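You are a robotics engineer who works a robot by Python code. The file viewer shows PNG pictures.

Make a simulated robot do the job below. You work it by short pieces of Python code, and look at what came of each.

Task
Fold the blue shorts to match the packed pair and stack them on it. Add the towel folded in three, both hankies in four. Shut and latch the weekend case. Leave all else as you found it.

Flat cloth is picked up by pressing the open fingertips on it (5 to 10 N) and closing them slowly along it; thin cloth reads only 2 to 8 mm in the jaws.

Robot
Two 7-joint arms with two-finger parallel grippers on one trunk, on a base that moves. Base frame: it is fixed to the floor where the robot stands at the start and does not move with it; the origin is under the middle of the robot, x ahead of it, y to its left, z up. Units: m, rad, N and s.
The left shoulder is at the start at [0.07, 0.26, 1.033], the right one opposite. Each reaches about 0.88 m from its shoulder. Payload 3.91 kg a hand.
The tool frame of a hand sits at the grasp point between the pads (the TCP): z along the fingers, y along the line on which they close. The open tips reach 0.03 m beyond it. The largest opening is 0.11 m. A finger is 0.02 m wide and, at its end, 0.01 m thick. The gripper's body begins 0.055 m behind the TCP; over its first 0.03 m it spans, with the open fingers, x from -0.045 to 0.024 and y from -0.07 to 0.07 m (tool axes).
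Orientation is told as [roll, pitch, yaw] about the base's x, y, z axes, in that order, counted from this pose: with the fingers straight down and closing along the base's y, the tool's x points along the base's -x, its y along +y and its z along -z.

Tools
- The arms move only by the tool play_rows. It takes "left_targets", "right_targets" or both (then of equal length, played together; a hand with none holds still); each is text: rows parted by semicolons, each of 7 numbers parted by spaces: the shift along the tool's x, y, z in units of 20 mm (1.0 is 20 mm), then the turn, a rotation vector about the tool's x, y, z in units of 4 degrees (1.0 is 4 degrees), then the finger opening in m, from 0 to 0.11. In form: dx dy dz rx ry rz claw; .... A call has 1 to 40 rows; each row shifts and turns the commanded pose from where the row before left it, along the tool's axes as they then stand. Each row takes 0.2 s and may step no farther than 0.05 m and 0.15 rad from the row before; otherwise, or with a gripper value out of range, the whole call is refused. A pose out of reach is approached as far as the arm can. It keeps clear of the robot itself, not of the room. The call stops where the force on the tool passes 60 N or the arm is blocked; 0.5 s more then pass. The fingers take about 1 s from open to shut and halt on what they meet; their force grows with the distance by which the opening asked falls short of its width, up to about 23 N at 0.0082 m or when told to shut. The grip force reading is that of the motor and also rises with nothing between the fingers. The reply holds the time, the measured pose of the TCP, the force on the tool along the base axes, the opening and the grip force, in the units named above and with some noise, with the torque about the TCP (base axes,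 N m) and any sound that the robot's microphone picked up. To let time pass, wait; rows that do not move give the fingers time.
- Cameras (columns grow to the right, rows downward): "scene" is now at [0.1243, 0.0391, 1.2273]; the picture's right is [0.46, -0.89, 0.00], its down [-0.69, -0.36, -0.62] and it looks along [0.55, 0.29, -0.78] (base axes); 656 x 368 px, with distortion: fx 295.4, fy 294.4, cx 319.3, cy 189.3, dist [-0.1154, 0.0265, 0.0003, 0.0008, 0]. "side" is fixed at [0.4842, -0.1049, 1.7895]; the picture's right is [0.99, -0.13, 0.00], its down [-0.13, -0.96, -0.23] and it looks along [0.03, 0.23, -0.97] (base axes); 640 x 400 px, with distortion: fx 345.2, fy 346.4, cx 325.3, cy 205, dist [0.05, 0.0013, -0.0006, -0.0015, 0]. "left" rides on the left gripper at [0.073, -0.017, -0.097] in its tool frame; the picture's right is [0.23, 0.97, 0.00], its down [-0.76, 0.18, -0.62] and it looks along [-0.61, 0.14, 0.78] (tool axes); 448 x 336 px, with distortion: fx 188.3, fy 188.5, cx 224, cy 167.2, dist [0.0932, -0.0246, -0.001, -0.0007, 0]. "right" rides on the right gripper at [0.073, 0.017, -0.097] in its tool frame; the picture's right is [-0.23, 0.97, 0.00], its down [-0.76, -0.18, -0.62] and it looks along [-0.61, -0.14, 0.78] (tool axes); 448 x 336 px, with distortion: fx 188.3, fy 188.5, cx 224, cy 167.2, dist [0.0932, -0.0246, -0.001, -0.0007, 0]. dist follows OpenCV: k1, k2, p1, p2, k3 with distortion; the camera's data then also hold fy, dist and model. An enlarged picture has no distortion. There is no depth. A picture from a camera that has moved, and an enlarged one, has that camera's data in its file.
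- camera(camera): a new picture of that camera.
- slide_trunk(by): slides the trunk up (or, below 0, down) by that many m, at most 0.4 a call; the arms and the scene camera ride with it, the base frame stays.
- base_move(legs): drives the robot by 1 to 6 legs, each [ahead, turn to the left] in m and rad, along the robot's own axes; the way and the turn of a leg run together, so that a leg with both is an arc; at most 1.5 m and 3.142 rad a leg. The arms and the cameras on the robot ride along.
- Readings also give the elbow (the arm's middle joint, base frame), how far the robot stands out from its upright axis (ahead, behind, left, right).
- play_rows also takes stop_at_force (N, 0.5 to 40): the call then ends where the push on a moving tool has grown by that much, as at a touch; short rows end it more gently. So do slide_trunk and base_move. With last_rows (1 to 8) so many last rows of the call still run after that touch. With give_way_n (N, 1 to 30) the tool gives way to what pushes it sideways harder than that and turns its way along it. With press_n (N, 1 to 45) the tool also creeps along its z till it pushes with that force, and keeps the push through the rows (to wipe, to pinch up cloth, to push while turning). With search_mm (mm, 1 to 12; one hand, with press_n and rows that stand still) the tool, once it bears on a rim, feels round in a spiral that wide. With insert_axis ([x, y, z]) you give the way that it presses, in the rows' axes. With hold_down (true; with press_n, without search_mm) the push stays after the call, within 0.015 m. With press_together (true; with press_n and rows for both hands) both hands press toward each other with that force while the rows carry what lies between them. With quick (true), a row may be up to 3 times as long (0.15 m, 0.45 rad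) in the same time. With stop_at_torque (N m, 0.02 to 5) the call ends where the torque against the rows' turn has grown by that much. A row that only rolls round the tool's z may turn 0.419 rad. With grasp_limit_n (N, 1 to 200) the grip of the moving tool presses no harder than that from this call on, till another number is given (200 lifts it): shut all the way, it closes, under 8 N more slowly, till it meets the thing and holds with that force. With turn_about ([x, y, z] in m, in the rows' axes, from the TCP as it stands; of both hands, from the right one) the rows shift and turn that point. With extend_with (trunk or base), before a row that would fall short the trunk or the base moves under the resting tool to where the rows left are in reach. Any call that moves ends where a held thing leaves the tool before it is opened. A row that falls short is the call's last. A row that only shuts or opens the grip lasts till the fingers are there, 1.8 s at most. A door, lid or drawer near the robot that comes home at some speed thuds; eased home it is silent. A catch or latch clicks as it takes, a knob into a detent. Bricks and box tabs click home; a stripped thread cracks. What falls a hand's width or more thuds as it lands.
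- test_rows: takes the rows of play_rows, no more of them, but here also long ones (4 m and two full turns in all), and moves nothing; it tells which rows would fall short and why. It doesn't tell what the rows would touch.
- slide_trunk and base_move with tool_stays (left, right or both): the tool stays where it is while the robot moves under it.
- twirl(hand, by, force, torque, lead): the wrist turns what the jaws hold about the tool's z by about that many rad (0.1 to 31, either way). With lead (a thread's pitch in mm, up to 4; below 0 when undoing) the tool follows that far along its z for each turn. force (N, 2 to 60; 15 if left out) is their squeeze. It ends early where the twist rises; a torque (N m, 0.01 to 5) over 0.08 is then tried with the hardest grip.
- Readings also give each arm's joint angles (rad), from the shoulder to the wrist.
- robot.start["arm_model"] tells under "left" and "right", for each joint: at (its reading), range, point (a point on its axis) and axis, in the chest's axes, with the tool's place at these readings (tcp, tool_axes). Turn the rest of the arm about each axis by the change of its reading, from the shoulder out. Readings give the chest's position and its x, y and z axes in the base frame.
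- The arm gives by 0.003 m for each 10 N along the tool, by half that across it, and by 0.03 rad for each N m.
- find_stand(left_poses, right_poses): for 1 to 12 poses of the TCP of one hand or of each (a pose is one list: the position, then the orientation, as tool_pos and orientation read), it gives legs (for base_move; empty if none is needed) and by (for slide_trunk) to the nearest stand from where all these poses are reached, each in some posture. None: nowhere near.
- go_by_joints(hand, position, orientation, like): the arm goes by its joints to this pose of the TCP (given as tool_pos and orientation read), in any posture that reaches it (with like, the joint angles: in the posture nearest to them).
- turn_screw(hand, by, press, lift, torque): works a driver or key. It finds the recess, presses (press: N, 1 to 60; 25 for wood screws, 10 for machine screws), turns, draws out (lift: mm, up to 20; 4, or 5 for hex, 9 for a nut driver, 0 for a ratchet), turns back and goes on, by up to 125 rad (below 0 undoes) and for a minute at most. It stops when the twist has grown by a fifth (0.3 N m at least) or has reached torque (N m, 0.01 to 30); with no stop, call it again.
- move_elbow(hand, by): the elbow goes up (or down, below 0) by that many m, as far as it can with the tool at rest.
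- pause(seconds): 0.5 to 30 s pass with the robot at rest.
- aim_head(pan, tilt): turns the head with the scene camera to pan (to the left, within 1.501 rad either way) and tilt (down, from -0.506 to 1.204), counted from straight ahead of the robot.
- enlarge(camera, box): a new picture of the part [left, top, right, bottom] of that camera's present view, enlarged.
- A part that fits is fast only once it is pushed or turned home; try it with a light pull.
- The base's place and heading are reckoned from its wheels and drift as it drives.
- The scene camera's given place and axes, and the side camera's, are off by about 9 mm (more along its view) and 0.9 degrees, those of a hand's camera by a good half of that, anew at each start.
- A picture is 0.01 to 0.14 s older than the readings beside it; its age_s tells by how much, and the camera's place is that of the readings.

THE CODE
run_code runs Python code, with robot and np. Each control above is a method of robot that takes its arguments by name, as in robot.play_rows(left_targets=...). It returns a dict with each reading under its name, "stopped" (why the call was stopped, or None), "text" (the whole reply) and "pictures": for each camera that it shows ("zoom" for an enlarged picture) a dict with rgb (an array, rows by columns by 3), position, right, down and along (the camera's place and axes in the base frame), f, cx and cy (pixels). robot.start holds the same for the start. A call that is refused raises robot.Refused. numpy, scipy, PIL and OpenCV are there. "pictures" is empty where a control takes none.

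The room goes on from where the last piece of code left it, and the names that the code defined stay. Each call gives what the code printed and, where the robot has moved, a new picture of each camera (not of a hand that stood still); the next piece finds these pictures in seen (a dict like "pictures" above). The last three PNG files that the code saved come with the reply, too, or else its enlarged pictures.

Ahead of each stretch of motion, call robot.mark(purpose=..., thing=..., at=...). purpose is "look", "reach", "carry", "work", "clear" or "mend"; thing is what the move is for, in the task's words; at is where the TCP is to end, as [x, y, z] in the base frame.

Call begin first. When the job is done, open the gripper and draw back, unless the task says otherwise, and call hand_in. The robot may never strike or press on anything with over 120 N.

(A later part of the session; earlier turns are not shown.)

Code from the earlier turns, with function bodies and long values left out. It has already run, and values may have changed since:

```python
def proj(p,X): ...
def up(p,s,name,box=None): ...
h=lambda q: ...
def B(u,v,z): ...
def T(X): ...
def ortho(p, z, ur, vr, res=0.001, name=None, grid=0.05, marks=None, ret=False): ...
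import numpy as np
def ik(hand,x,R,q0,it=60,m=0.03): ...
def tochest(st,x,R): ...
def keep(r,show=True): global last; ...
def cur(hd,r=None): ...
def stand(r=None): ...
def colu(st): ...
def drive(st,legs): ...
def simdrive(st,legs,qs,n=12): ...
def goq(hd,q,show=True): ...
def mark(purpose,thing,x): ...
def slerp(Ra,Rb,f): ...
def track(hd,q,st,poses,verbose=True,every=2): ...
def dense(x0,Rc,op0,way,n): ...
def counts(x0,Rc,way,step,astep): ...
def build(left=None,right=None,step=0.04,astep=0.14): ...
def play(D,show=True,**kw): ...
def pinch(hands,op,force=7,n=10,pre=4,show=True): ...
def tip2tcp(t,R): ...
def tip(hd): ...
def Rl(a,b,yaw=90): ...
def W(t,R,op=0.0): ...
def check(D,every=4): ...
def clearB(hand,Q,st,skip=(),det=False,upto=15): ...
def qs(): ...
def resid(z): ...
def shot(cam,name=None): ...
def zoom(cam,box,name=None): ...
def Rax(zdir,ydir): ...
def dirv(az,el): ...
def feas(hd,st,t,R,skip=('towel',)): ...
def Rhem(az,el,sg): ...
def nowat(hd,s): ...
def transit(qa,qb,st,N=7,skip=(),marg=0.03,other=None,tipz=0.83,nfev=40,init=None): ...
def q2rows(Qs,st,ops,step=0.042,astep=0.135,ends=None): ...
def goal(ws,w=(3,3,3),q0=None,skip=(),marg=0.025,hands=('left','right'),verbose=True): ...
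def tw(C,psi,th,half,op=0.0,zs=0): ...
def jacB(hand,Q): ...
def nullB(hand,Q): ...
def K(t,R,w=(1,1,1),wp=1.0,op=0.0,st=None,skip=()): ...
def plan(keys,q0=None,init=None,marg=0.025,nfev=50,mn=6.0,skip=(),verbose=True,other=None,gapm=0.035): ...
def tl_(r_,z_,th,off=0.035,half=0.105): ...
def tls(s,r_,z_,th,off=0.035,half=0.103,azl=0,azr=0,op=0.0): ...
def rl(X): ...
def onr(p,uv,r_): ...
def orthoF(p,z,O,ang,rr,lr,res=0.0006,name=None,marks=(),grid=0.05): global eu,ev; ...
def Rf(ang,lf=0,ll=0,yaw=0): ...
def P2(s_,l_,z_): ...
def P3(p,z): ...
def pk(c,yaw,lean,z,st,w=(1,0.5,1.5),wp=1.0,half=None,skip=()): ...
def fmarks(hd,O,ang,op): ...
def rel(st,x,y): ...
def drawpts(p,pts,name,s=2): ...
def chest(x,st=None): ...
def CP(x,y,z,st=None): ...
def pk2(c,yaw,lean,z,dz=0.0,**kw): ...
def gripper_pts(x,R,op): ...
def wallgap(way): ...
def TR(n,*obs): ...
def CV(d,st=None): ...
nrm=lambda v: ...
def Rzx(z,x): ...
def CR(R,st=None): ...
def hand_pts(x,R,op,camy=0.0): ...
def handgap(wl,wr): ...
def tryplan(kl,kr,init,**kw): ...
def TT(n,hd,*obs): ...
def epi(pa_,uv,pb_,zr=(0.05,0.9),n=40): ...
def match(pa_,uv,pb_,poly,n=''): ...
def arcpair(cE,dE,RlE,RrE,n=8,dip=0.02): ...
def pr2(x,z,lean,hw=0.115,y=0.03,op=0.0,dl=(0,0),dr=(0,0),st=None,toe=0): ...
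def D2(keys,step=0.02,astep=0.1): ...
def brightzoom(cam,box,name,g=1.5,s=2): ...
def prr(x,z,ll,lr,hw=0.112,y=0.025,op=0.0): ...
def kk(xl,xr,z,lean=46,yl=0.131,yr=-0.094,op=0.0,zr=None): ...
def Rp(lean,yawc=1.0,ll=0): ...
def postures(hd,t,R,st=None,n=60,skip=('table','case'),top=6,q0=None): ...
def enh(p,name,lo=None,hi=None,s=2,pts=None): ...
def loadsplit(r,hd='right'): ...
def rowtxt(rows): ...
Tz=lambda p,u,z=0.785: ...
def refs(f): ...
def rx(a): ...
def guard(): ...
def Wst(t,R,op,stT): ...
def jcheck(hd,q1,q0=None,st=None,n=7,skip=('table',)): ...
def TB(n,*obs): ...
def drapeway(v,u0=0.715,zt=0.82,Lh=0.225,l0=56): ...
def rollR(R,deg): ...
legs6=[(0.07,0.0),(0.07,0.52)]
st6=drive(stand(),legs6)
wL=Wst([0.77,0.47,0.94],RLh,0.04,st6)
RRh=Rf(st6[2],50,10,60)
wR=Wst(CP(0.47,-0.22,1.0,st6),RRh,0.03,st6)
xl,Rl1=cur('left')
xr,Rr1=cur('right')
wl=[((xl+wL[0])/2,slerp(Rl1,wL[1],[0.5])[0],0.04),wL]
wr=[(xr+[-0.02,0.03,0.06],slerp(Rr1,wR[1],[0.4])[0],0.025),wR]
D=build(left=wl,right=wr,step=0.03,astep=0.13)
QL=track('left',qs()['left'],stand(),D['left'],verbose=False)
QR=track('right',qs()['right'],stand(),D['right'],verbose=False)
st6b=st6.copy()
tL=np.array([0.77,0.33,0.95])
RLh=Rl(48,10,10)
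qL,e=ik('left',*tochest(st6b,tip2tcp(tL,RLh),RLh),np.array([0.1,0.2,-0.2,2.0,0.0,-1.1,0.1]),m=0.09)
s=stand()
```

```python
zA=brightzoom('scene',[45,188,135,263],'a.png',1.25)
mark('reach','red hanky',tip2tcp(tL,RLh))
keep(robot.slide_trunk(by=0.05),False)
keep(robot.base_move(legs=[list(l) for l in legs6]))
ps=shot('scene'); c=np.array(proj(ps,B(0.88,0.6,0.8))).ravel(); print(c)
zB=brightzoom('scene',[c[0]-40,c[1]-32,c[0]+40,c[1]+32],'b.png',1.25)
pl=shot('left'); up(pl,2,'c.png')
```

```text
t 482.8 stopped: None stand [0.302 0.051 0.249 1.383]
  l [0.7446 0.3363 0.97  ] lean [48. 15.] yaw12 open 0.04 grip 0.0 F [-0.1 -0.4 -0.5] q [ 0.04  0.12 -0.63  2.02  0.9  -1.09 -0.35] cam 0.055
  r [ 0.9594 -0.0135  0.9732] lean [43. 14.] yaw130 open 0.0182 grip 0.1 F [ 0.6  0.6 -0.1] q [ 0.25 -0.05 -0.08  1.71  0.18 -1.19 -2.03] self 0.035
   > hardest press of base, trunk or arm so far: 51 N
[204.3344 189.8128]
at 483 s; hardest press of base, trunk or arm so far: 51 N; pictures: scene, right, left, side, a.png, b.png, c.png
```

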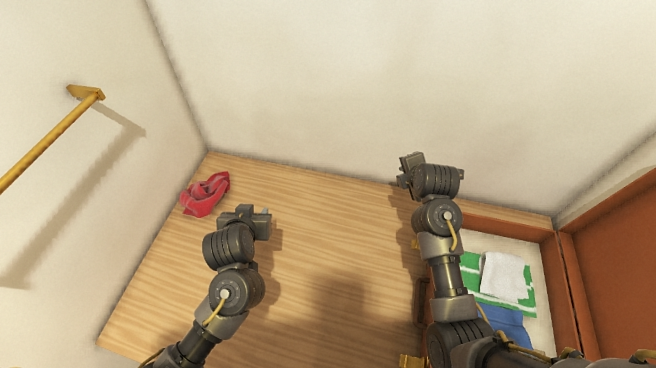

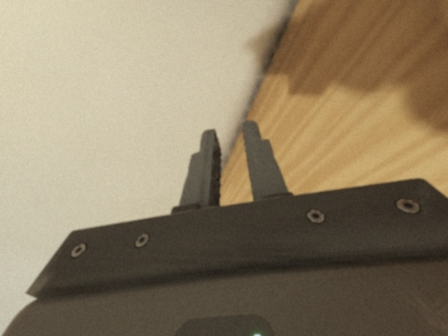

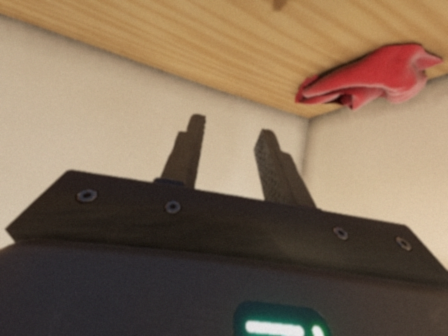

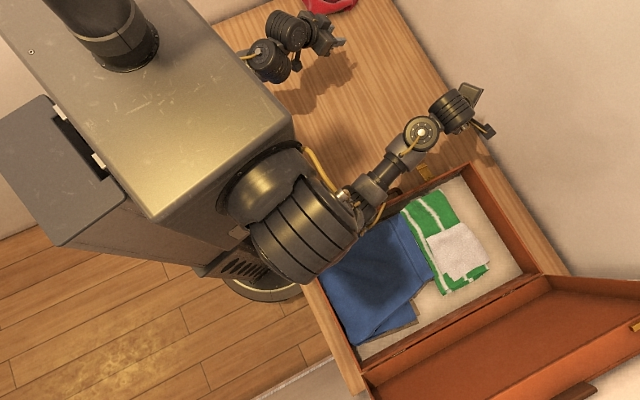

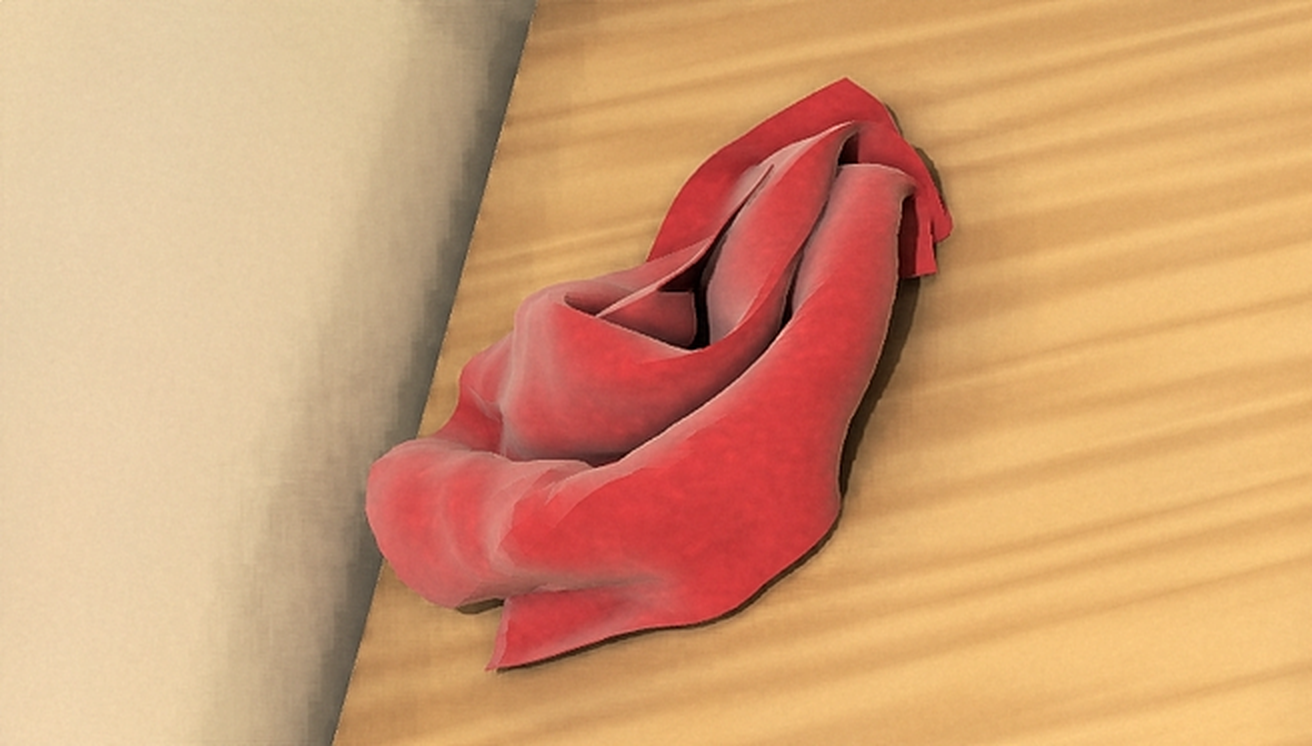

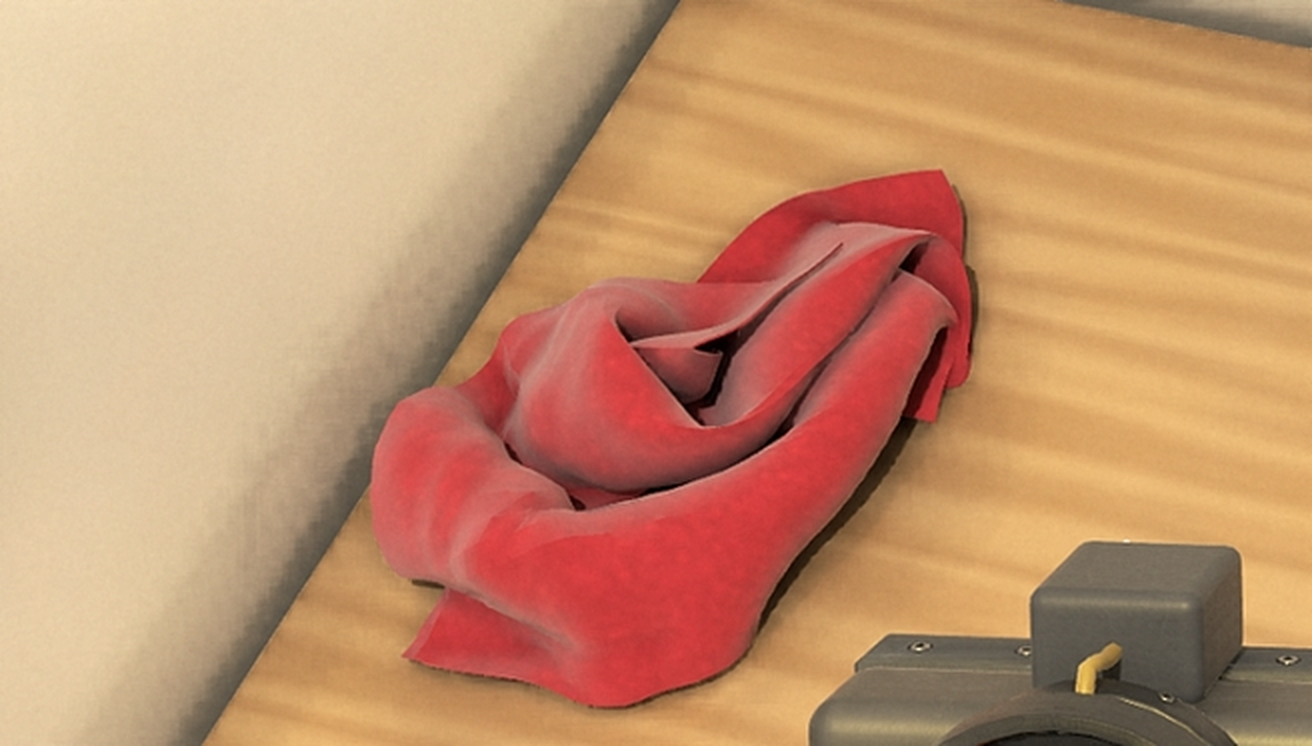

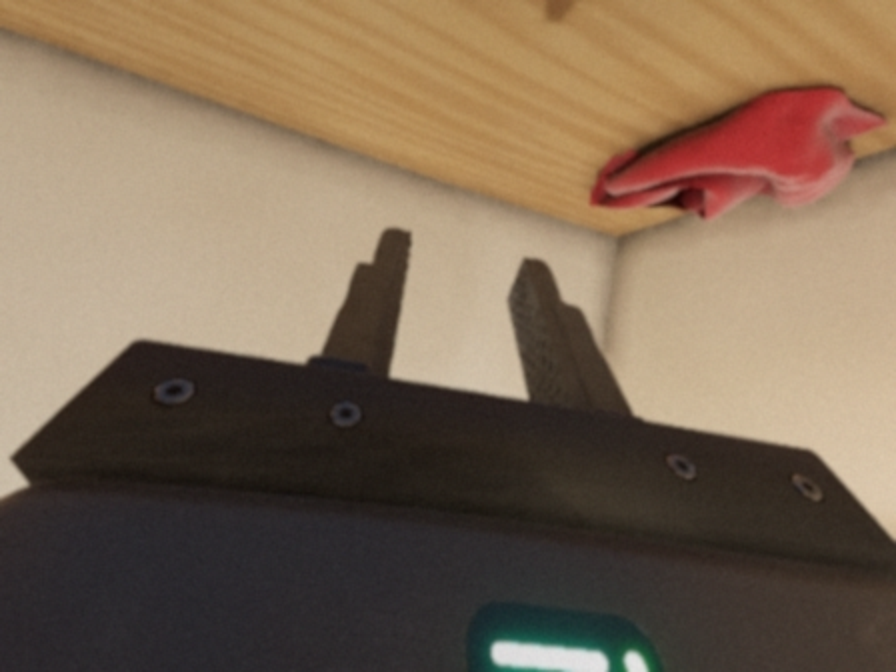

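```python
zl=brightzoom('left',[370,25,448,115],'a.png',1.4)
K1=TB('K1',(zB,h((403,656))),(pl,h((885,121))))
TB('K1 AB',(zB,h((403,656))),(zA,h((487,668))))
for n,u in [('K1',(403,656)),('edge a',(470,672)),('edge a2',(540,686)),('edge a3',(600,707)),('edge b',(445,590)),('K2',(935,420)),('K3',(943,170))]: print(n,Tz(zB,u,0.783).round(3))
for n,u in [('K1',(885,121)),('a',(860,105)),('a2',(840,90)),('b',(850,137))]: print('L',n,Tz(pl,u,0.783).round(3))
TB('lump',(zB,h((440,390))),(zA,h((430,440))))
TB('lump low',(zB,h((420,578))),(zA,h((455,607))))
TB('K4',(zB,h((720,352))),(zA,h((693,294))))
for u in [(205,745),(420,410),(680,0)]: print('wall line',Tz(zB,u,0.78).round(3))
```

```text
K1 [0.788 0.643 0.779] [0.0005 0.0005]
K1 AB [0.78  0.628 0.797] [0.0023 0.0023]
K1 [0.786 0.64  0.783]
edge a [0.786 0.619 0.783]
edge a2 [0.786 0.598 0.783]
edge a3 [0.784 0.578 0.783]
edge b [0.808 0.639 0.783]
K2 [0.897 0.529 0.783]
K3 [0.985 0.567 0.783]
L K1 [0.785 0.635 0.783]
L a [0.785 0.605 0.783]
L a2 [0.783 0.58  0.783]
L b [0.805 0.64  0.783]
lump [0.856 0.65  0.812] [0.0044 0.0044]
lump low [0.803 0.637 0.799] [0.0004 0.0004]
K4 [0.887 0.58  0.812] [0.0029 0.0029]
wall line [0.748 0.68  0.78 ]
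wall line [0.865 0.681 0.78 ]
wall line [1.032 0.683 0.78 ]
at 483 s; hardest press of base, trunk or arm so far: 51 N; pictures: a.png
```

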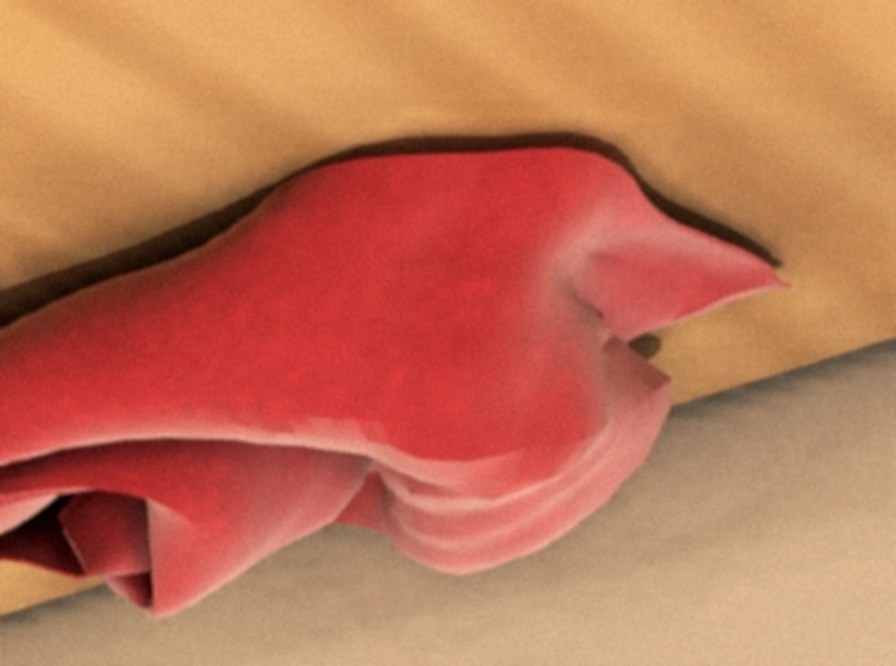

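```python
guard()
a3=stand()[2]
RP=Rl(2,16,90); pk1=np.array([0.799,0.618,0.783])
o=postures('left',pk1,RP,n=40,top=6)
print('yaw -90'); o=postures('left',pk1,Rl(2,22,-90),n=30,top=3)
way=[W([0.78,0.46,0.92],Rl(38,18,45),0.038),W([0.795,0.585,0.86],Rl(14,20,85),0.036),W(pk1+[0,-0.004,0.02],RP,0.036),W(pk1,RP,0.036)]
D=build(left=way,step=0.03,astep=0.13); check(D,3)
```

```text
[ 1.18  0.25 -2.52  0.54 -0.68  0.26 -2.65] wallL 0.050 rail 0.086 cam 0.107
   [ 0.87  0.36 -0.83  0.43 -0.8  -0.8   2.38] wallL 0.050 rail 0.088 cam 0.125
   [ 1.1   0.25 -2.19  0.38 -0.83  0.13 -2.95] wallL 0.050 rail 0.098 cam 0.110
   [ 1.03  0.05  1.6   0.29  0.87  0.08 -0.55] wallL 0.050 rail 0.112 cam 0.117
   [ 0.98  0.07  0.95  0.14  0.88 -0.35 -0.02] wallL 0.050 cam 0.100 rail 0.120
   [ 0.73  0.04  0.25  0.53  0.69 -0.97  0.47] wallL 0.050 cam 0.072 self 0.104
yaw -90
   [ 1.04  0.26 -1.76  0.34 -0.91 -0.27 -0.09] wallL 0.013 cam 0.104 rail 0.104
   [ 0.59  0.25 -0.31  0.76  0.03 -1.21 -1.7 ] wallL 0.013 cam 0.087 self 0.116
   [ 0.94 -0.04  1.09  0.34  0.9  -0.19  2.95] wallL 0.013 self 0.120 cam 0.121
15 every row is in reach
l 0 [0.748 0.359 0.964] e0.000 [ 0.04  0.12 -0.56  2.    0.85 -1.11 -0.23] elb [0.34 0.36 1.01] cam 0.053 self 0.066
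l 3 [0.758 0.428 0.948] e0.000 [ 0.06  0.08 -0.31  1.9   0.65 -1.16  0.06] elb [0.35 0.35 1.01] cam 0.051 self 0.061
l 6 [0.771 0.493 0.924] e0.000 [ 0.18  0.05 -0.18  1.71  0.75 -1.23  0.18] elb [0.4  0.36 1.02] cam 0.048 self 0.056
l 9 [0.784 0.554 0.896] e0.000 [ 0.36  0.05 -0.07  1.4   0.85 -1.27  0.31] elb [0.46 0.38 1.04] cam 0.048 self 0.062
l 12 [0.795 0.595 0.85 ] e0.000 [ 0.57  0.04  0.07  0.94  0.77 -1.2   0.45] elb [0.52 0.39 1.08] cam 0.056 wallL 0.064
l 14 [0.798 0.61  0.812] e0.000 [ 0.69  0.06  0.16  0.58  0.61 -1.04  0.59] elb [0.56 0.41 1.11] wallL 0.049 cam 0.070
gap 0.285
at 483 s; hardest press of base, trunk or arm so far: 51 N; pictures: scene, side
```

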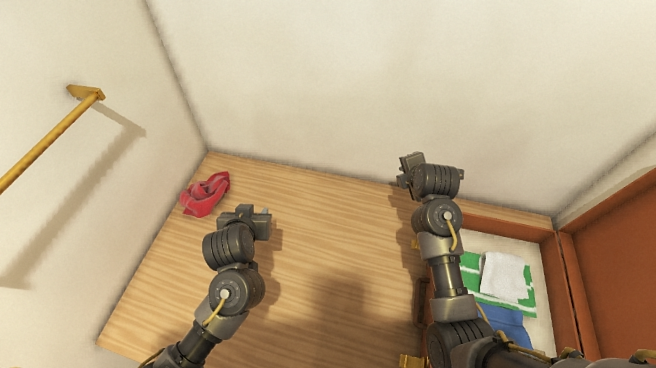

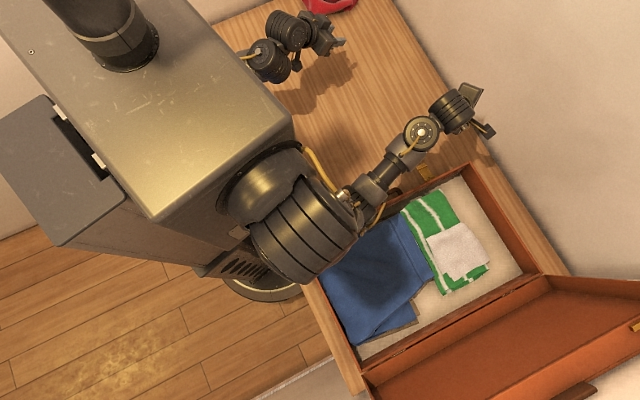

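```python
RP=Rl(2,13,90)
way=[W([0.78,0.46,0.92],Rl(38,18,45),0.038),W([0.795,0.585,0.86],Rl(14,18,85),0.036),W(pk1+[0,-0.006,0.042],RP,0.036)]
D=build(left=way,step=0.03,astep=0.13)
if check(D,12):
    mark('reach','red hanky',tip2tcp(pk1,RP)); play(D)
    pl=shot('left'); up(pl,2,'a.png')
    ortho(pl,0.783,(0.74,0.88),(0.53,0.70),0.0002,'b.png')
```

```text
13 every row is in reach
l 0 [0.748 0.359 0.964] e0.000 [ 0.04  0.12 -0.56  2.    0.85 -1.11 -0.23] elb [0.34 0.36 1.01] cam 0.053 self 0.066
l 12 [0.798 0.605 0.854] e0.000 [ 0.66  0.07  0.1   0.8   0.74 -1.27  0.47] elb [0.55 0.41 1.1 ] wallL 0.050 cam 0.053
gap 0.285
t 485.8 stopped: None stand [0.303 0.052 0.249 1.383]
  l [0.7977 0.6062 0.8537] lean [ 2. 13.] yaw90 open 0.037 grip 0.0 F [ 0.   0.  -0.9] q [ 0.65  0.07  0.1   0.8   0.75 -1.26  0.46] wallL 0.050
  r [ 0.9595 -0.013   0.9731] lean [43. 14.] yaw130 open 0.0182 grip 0.0 F [0.7 0.6 0.2] q [ 0.25 -0.05 -0.08  1.71  0.18 -1.19 -2.03] self 0.035
   > left joints allow a turn about the tool's z of: [6.283, -4.538]
   > hardest press of base, trunk or arm so far: 51 N
at 486 s; hardest press of base, trunk or arm so far: 51 N; pictures: scene, left, side, a.png, b.png
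```

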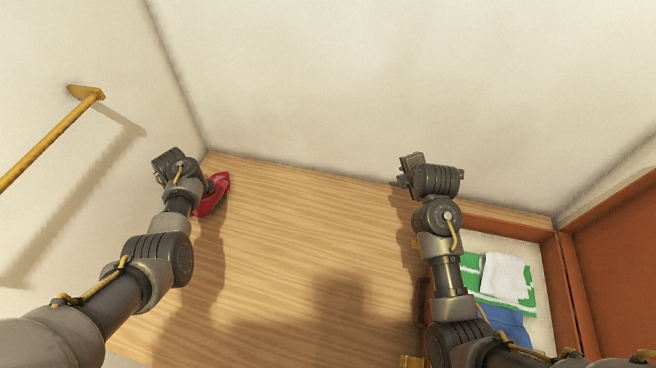

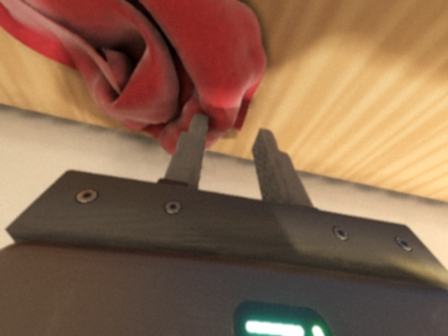

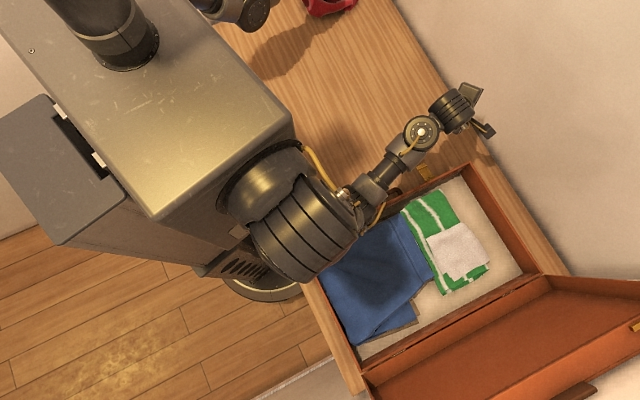

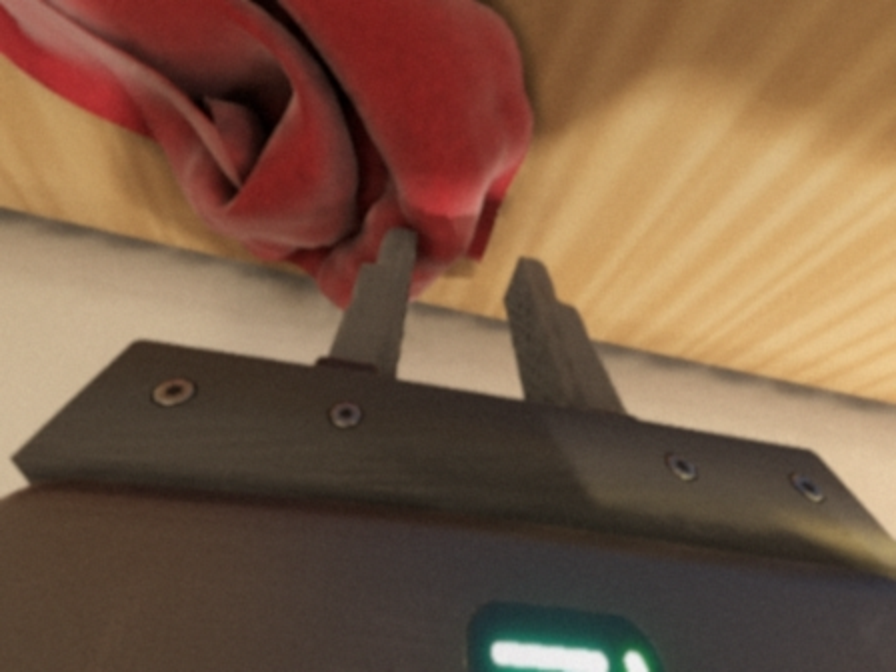

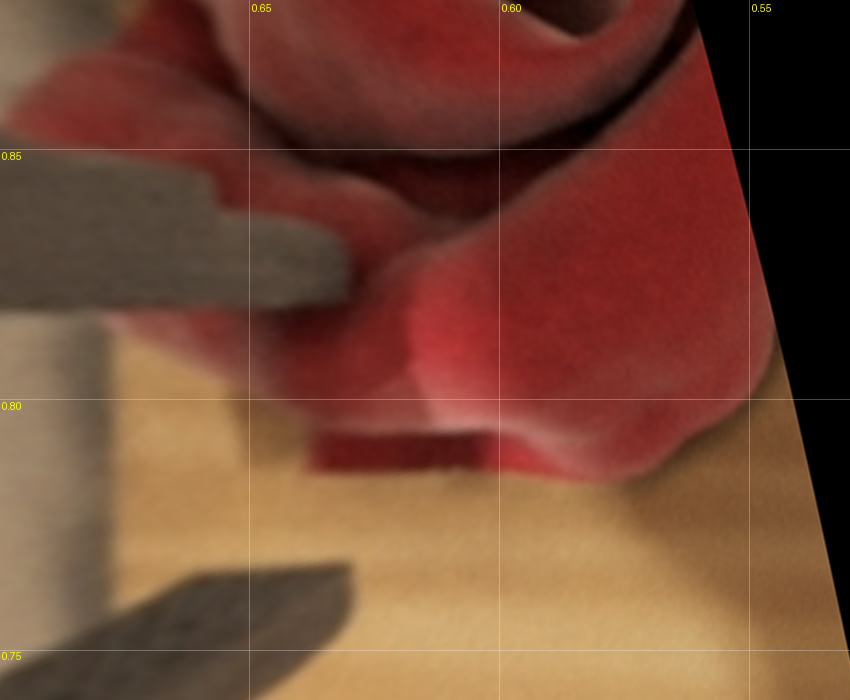

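```python
pk1=np.array([0.791,0.623,0.783]); RP=Rl(1.5,12,90)
D=build(left=[W(pk1+[-0.003,-0.002,0.016],RP,0.03),W(pk1+[0,0,0.006],RP,0.03)],step=0.014)
if check(D,12):
    play(D,show=False)
    D=build(left=[W(pk1-[0,0,0.006],RP,0.03)],step=0.004); play(D,stop_at_force=3,show=False); print(tip('left'))
    z0=brightzoom('left',[160,60,300,195],'a.png',1.4)
    mark('reach','red hanky',cur('left')[0])
    pinch(['left'],0.03,force=6,n=6,pre=2)
    z1=brightzoom('left',[160,60,300,195],'b.png',1.4)
```

```text
4 every row is in reach
l 0 [0.794 0.609 0.845] e0.000 [ 0.66  0.07  0.13  0.78  0.72 -1.24  0.47] elb [0.55 0.41 1.1 ] wallL 0.046 cam 0.055
l 3 [0.79  0.617 0.818] e0.000 [ 0.69  0.08  0.21  0.63  0.61 -1.13  0.53] elb [0.55 0.42 1.11] wallL 0.037 cam 0.064
gap 0.390
[0.7915 0.6226 0.7837]
t 490.9 stopped: None stand [0.302 0.051 0.249 1.383]
  l [0.7914 0.6166 0.8127] lean [ 2. 12.] yaw90 open 0.0019 grip 22.6 F [-0.3 -0.4  5.7] q [ 0.7   0.08  0.22  0.58  0.58 -1.09  0.55] wallL 0.037
  r [ 0.959  -0.0138  0.9736] lean [43. 15.] yaw130 open 0.0182 grip 0.1 F [ 0.7  0.4 -0.1] q [ 0.25 -0.05 -0.08  1.71  0.18 -1.19 -2.03] self 0.035
   > left joints allow a turn about the tool's z of: [5.411, -2.967]
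   > hardest press of base, trunk or arm so far: 51 N
at 491 s; hardest press of base, trunk or arm so far: 51 N; pictures: scene, left, side, a.png, b.png
```

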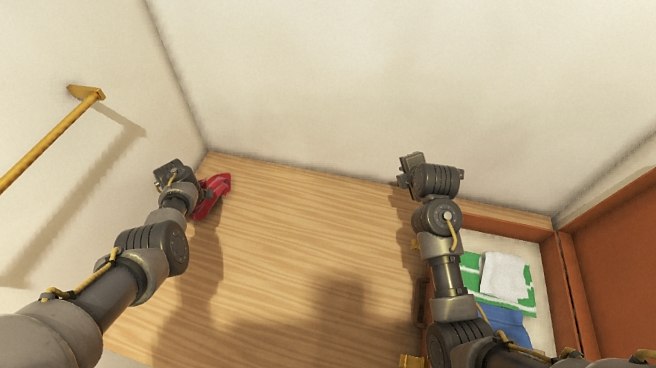

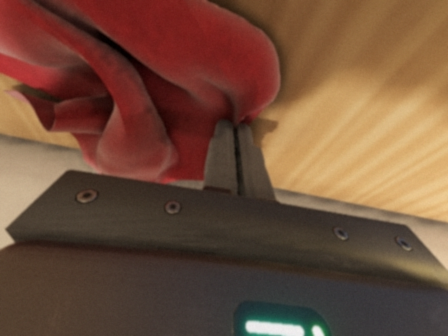

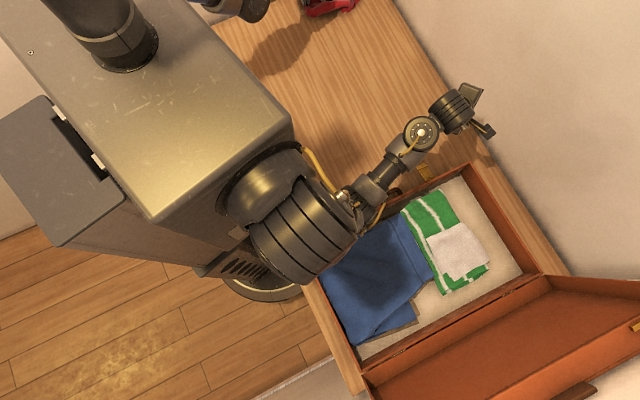

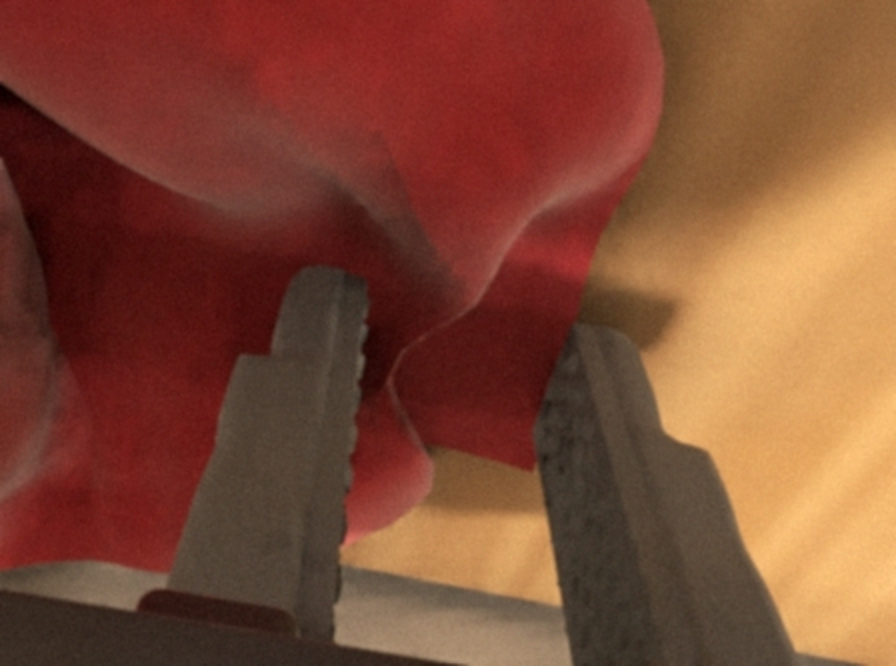

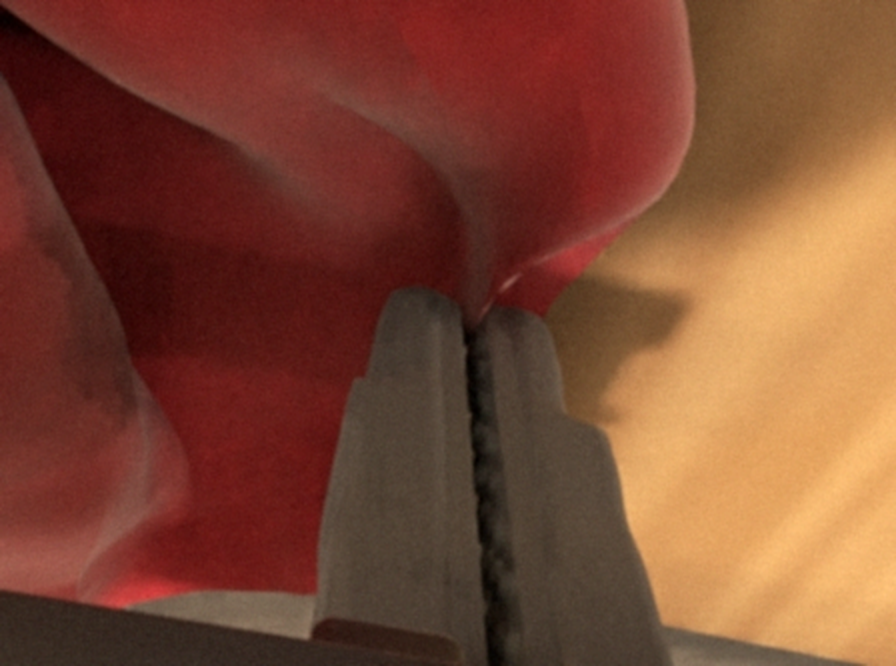

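```python
guard()
x,R=cur('left'); t0=tip('left')
Rhang=CR(Rzx(dirv(-35,-28),[-0.3,-1,-0.3])); print(Rhang.round(2))
way=[W(t0+[0.005,-0.012,0.06],Rl(10,12,88),0),W([0.80,0.52,0.95],Rl(32,10,80),0),W([0.81,0.38,1.07],slerp(Rl(32,10,80),Rhang,[0.6])[0],0),W(CP(0.56,0.07,1.16),Rhang,0)]
D=build(left=way,step=0.03,astep=0.12); check(D,3)
for xs in ([0,0,1],[0,0,-1],[0.5,-1,0]):
    Rw=CR(Rzx(dirv(50,-15),xs)); print(xs); postures('right',CP(0.50,-0.14,1.0),Rw,n=25,top=3,skip=('table',))
```

```text
[[-0.4  -0.4   0.83]
 [-0.91  0.27 -0.31]
 [-0.1  -0.88 -0.47]]
19 every row is in reach
l 0 [0.792 0.613 0.833] e0.000 [ 0.64  0.06  0.22  0.78  0.65 -1.17  0.46] elb [0.54 0.41 1.1 ] wallL 0.041 cam 0.059
l 3 [0.791 0.587 0.893] e0.000 [ 0.49  0.02  0.18  1.24  0.76 -1.35  0.32] elb [0.5  0.38 1.06] cam 0.043 wallL 0.063
l 6 [0.786 0.533 0.954] e0.000 [ 0.35 -0.07  0.16  1.65  0.77 -1.43  0.23] elb [0.46 0.34 1.04] cam 0.035 self 0.042
l 9 [0.785 0.471 1.013] e0.000 [ 0.3  -0.18  0.16  1.91  0.73 -1.52  0.17] elb [0.46 0.29 1.04] self 0.015 cam 0.027
l 12 [0.787 0.406 1.07 ] e0.000 [ 0.3  -0.31  0.15  2.08  0.72 -1.64  0.11] elb [0.47 0.25 1.05] self -0.009 cam 0.017
l 15 [0.793 0.337 1.123] e0.000 [ 0.31 -0.35 -0.01  2.19  0.86 -1.69  0.08] elb [0.47 0.23 1.05] self -0.015 cam 0.012
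l 18 [0.802 0.266 1.174] e0.000 [ 0.35 -0.35 -0.24  2.23  1.07 -1.69  0.06] elb [0.48 0.22 1.06] self -0.009 cam 0.012
gap 0.234
[0, 0, 1]
   [ 1.19  0.77 -2.44  1.92  0.88 -0.19 -2.12] lid 0.085 cam 0.116 case 0.120
   [ 0.03  0.6  -0.37  1.94 -0.51 -0.13 -2.56] lid 0.074 cam 0.118 case 0.120
   [ 0.02  0.03  0.38  1.87 -1.35 -0.33 -2.8 ] self 0.062 case 0.094 cam 0.122
[0, 0, -1]
   [ 0.04  0.62 -0.41  1.94 -0.48 -0.13  0.59] case 0.067 lid 0.069 cam 0.112
   [-0.02  0.46 -0.17  1.93 -0.72 -0.16  0.52] case 0.067 lid 0.110 cam 0.110
   [ 0.01  0.05  0.35  1.88 -1.32 -0.32  0.35] case 0.067 self 0.067 cam 0.103
[0.5, -1, 0]
   [-0.03  0.33  0.    1.92 -0.92 -0.2  -1.  ] case 0.103 cam 0.109 self 0.119
   [ 0.    0.54 -0.28  1.94 -0.61 -0.14 -0.91] lid 0.089 case 0.103 cam 0.111
   [ 1.12  0.82 -2.29  1.93  0.77 -0.17 -0.47] lid 0.068 case 0.103 cam 0.109
at 491 s; hardest press of base, trunk or arm so far: 51 N; pictures: scene, side
```

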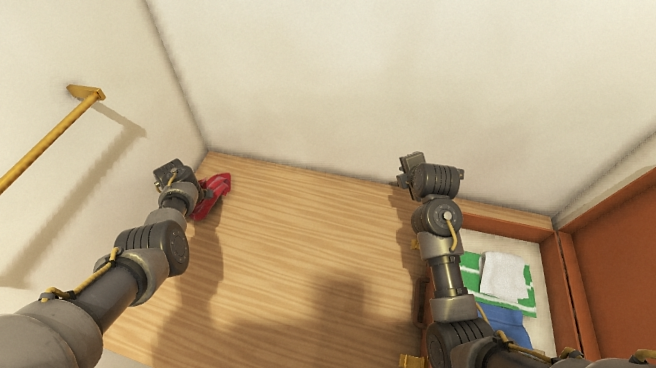

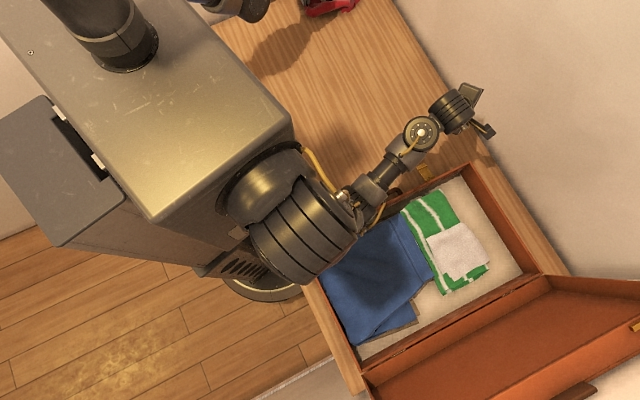

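```python
def sim(hd,way,st=None,q0=None,start=None,step=0.03,astep=0.12,skip=('table',)):
    st=stand() if st is None else st; q=qs()[hd] if q0 is None else q0
    x,R=cur(hd) if start is None else start
    P=dense(x,R,way[0][2],way,counts(x,R,way,step,astep)); Q=[];E=[]
    for xx,RR,_ in P:
        q,e=ik(hd,*tochest(st,xx,RR),np.array(q),m=0.05); Q.append(q); E.append(e)
    Q=np.array(Q); d=clearB(hd,Q,st,det=True,skip=skip)
    return max(E),{k:round(float(v.min()),3) for k,v in d.items() if v.min()<0.07},Q[-1].round(2),round(float(np.abs(np.diff(Q,axis=0)).max()),2)
for xs in ([-0.3,-1,-0.3],[-0.5,-0.7,0.7],[0,0,1],[0,0,-1]):
  for az,el in [(-35,-15),(-55,-20)]:
    Rhang=CR(Rzx(dirv(az,el),xs)); Rm=Rl(38,0,88)
    way=[W(t0+[0.003,-0.015,0.05],Rl(16,8,90),0),W([0.81,0.51,0.93],Rm,0),W([0.82,0.37,1.05],slerp(Rm,Rhang,[0.65])[0],0),W(CP(0.56,0.07,1.16),Rhang,0)]
    print(xs,az,el,sim('left',way))
```

```text
[-0.3, -1, -0.3] -35 -15 (0.00014125694895960797, {'wallL': 0.039, 'self': 0.006, 'cam': 0.038}, array([ 0.29, -0.22,  0.26,  2.21, -1.41, -0.92,  2.15]), 0.83)
[-0.3, -1, -0.3] -55 -20 (0.028029534297570158, {'wallL': 0.039, 'rail': 0.064, 'self': 0.009, 'cam': 0.038}, array([ 0.49,  0.22, -0.04,  2.05, -1.42, -0.52,  2.58]), 0.97)
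[-0.5, -0.7, 0.7] -35 -15 (0.019578916443186874, {'wallL': 0.039, 'self': -0.004, 'cam': 0.038}, array([ 0.28, -0.27,  0.3 ,  2.21, -1.42, -0.93,  2.95]), 0.92)
[-0.5, -0.7, 0.7] -55 -20 (0.0533783617910216, {'wallL': 0.039, 'rail': 0.051, 'self': 0.009, 'cam': 0.038}, array([ 0.37, -0.02,  0.2 ,  1.95, -1.42, -0.56,  2.95]), 0.99)
[0, 0, 1] -35 -15 (0.137574800774492, {'wallL': 0.039, 'self': -0.012, 'cam': 0.038}, array([ 0.31, -0.35,  0.66,  1.75, -1.42, -0.52,  2.95]), 0.7)
[0, 0, 1] -55 -20 (0.1655805583048792, {'wallL': 0.039, 'self': 0.009, 'cam': 0.038}, array([ 1.21, -0.35,  1.99,  0.97, -1.42, -1.96,  2.37]), 0.76)
[0, 0, -1] -35 -15 (0.00013353379379569044, {'wallL': 0.039, 'self': -0.018, 'cam': 0.038}, array([ 0.29, -0.22,  0.26,  2.21, -1.42, -0.92,  0.79]), 0.47)
[0, 0, -1] -55 -20 (0.0001959268182615378, {'wallL': 0.039, 'self': 0.007, 'cam': 0.038}, array([ 0.49,  0.22, -0.04,  2.05, -1.42, -0.52,  1.09]), 0.51)
at 491 s; hardest press of base, trunk or arm so far: 51 N; pictures: none, as the robot has not moved
```

```python
import inspect, time
guard()
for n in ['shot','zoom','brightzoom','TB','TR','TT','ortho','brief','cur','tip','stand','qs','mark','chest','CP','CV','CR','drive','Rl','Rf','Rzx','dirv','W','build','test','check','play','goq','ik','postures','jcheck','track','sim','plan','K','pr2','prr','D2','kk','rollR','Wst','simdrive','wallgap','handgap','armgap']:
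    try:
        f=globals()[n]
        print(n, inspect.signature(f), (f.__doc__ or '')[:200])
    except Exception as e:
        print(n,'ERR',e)
```

```text
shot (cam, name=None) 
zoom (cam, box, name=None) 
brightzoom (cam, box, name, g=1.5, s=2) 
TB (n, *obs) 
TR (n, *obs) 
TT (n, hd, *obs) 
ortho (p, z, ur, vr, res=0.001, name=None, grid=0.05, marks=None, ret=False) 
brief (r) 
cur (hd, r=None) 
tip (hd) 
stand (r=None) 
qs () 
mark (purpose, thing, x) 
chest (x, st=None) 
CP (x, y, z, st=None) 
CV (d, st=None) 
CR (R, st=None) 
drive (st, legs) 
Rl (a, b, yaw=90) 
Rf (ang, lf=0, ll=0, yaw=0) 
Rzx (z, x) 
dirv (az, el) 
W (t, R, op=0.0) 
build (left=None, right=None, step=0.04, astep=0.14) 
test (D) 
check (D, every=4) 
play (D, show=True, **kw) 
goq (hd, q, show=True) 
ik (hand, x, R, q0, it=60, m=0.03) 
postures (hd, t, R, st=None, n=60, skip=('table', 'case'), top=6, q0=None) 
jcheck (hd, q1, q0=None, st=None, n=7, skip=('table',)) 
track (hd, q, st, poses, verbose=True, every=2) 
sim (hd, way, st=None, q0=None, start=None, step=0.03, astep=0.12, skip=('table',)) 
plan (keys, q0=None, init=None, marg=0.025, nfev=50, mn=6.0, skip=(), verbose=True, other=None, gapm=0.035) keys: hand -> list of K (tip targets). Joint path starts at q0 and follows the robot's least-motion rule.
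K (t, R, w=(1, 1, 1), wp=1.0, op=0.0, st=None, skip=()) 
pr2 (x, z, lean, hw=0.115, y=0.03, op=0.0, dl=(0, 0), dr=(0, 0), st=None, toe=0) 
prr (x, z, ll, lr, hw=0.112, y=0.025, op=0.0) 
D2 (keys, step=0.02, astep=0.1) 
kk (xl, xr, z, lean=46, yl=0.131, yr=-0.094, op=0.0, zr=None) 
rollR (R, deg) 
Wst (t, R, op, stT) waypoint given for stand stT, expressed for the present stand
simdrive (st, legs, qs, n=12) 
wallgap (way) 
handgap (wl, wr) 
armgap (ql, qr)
at 491 s; hardest press of base, trunk or arm so far: 51 N; pictures: none, as the robot has not moved
```

```python
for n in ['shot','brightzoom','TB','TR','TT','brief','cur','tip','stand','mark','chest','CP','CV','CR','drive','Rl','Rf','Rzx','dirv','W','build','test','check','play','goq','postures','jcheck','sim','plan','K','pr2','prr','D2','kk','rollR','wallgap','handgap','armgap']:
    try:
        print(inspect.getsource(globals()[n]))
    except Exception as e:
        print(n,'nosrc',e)
ps=shot('scene','s.png'); pd=shot('side','d.png'); pl=shot('left','l.png')
```

```text
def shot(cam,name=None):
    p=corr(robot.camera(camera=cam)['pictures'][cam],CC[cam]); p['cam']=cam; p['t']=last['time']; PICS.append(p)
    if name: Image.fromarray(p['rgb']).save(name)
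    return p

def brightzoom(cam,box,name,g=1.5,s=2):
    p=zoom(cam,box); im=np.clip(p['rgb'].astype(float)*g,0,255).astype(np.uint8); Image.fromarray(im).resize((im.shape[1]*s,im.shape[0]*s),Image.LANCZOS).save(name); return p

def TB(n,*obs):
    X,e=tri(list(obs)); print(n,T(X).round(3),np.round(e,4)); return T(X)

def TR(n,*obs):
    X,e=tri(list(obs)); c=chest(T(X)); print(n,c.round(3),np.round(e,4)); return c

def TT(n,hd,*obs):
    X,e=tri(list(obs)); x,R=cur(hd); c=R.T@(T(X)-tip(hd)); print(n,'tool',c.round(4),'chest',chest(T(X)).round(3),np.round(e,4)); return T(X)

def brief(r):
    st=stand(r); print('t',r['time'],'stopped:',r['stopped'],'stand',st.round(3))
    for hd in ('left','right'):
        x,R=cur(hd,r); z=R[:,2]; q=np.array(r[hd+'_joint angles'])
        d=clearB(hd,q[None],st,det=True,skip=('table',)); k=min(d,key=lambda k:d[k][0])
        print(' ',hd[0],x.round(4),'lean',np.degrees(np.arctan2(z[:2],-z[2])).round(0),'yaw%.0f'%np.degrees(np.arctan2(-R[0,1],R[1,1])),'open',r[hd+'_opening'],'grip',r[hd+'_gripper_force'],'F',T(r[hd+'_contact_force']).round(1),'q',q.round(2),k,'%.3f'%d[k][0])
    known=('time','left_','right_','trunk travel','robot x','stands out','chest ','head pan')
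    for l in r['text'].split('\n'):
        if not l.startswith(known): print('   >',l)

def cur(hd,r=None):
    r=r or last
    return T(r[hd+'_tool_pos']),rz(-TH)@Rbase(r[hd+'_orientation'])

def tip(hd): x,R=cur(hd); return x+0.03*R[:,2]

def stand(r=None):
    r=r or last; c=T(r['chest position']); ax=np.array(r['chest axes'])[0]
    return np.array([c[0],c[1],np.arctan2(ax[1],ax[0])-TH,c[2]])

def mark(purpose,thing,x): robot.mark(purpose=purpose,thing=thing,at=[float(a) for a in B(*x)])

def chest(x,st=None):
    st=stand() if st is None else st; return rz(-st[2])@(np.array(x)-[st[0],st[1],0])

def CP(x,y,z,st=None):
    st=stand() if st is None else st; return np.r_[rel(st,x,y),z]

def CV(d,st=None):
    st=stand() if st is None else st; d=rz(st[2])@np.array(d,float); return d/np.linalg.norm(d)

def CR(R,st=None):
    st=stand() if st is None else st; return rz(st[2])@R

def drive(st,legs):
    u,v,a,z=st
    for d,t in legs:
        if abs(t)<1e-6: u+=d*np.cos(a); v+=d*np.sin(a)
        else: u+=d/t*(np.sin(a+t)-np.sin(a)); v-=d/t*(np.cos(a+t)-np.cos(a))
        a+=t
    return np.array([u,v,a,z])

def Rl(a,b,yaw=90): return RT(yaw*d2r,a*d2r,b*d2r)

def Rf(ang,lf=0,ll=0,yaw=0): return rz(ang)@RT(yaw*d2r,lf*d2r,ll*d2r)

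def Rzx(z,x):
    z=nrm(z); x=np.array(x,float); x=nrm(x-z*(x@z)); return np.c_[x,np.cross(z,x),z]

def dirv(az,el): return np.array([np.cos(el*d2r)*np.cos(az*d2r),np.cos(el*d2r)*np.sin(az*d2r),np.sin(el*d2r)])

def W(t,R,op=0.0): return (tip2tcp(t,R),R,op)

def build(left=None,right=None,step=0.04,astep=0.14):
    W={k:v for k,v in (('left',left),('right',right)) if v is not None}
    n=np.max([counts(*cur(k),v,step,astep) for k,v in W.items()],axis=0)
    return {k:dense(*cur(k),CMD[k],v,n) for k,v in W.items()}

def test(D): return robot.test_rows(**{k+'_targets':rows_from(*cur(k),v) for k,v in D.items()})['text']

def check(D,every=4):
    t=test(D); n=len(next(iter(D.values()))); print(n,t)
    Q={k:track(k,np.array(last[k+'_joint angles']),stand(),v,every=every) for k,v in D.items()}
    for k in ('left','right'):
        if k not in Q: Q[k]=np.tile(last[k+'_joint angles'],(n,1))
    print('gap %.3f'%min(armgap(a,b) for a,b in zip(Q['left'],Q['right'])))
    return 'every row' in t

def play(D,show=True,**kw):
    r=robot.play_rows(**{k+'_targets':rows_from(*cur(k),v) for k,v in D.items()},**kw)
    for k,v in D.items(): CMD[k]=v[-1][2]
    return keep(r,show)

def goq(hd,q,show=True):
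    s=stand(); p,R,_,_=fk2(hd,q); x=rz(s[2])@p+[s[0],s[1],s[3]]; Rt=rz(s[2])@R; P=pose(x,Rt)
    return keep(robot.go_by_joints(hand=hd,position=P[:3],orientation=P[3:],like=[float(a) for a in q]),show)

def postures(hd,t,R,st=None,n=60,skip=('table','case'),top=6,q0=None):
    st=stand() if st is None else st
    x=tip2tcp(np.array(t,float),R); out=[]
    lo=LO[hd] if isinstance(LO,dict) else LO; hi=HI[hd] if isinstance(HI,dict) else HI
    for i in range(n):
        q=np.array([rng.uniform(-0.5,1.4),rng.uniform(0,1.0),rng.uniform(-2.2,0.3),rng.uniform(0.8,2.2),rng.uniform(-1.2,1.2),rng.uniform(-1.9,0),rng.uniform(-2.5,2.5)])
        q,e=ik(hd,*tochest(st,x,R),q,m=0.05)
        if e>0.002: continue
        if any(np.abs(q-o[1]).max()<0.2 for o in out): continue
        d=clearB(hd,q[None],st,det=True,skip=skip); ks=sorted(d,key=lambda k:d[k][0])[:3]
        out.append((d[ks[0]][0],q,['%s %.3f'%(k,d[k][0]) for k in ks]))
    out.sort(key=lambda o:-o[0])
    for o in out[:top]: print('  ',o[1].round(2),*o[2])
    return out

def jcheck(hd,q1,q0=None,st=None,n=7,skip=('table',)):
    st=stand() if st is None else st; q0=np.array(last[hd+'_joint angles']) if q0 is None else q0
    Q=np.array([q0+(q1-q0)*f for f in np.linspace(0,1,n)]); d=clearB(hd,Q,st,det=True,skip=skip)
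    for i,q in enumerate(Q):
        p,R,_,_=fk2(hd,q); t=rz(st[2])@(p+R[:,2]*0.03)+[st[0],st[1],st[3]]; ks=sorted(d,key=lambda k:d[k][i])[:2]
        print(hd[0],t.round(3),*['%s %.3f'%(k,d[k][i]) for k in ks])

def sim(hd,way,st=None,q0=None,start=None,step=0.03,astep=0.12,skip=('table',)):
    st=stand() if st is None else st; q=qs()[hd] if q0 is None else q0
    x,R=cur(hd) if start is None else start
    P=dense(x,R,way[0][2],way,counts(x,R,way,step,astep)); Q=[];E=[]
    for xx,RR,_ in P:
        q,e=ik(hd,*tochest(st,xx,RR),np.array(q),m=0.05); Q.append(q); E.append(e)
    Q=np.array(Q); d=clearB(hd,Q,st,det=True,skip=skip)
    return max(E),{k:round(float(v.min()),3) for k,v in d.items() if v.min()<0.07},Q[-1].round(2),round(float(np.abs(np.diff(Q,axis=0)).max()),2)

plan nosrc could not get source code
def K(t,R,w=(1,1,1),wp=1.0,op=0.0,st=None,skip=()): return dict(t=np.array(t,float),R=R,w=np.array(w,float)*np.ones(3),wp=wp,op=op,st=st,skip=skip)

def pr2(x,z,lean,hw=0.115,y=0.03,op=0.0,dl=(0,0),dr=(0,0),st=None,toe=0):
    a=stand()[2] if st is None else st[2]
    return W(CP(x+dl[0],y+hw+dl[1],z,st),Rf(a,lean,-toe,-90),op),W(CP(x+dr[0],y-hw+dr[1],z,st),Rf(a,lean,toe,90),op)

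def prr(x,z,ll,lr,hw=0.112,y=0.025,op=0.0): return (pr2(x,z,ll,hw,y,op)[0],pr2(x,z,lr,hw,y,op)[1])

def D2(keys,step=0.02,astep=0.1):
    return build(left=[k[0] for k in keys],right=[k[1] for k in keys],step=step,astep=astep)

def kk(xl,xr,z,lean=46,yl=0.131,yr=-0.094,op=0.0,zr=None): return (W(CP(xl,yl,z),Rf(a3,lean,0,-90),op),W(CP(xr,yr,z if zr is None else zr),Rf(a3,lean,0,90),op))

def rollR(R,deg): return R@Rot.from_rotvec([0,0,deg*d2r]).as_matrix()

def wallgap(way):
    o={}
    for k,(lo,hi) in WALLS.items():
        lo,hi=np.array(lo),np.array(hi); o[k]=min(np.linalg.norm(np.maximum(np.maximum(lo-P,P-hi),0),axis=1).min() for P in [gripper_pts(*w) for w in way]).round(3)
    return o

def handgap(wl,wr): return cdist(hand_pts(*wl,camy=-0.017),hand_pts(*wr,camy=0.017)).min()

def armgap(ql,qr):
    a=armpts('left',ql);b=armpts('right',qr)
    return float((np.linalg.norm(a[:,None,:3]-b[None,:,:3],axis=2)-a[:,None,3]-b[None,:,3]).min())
at 491 s; hardest press of base, trunk or arm so far: 51 N; pictures: s.png, d.png, l.png
```

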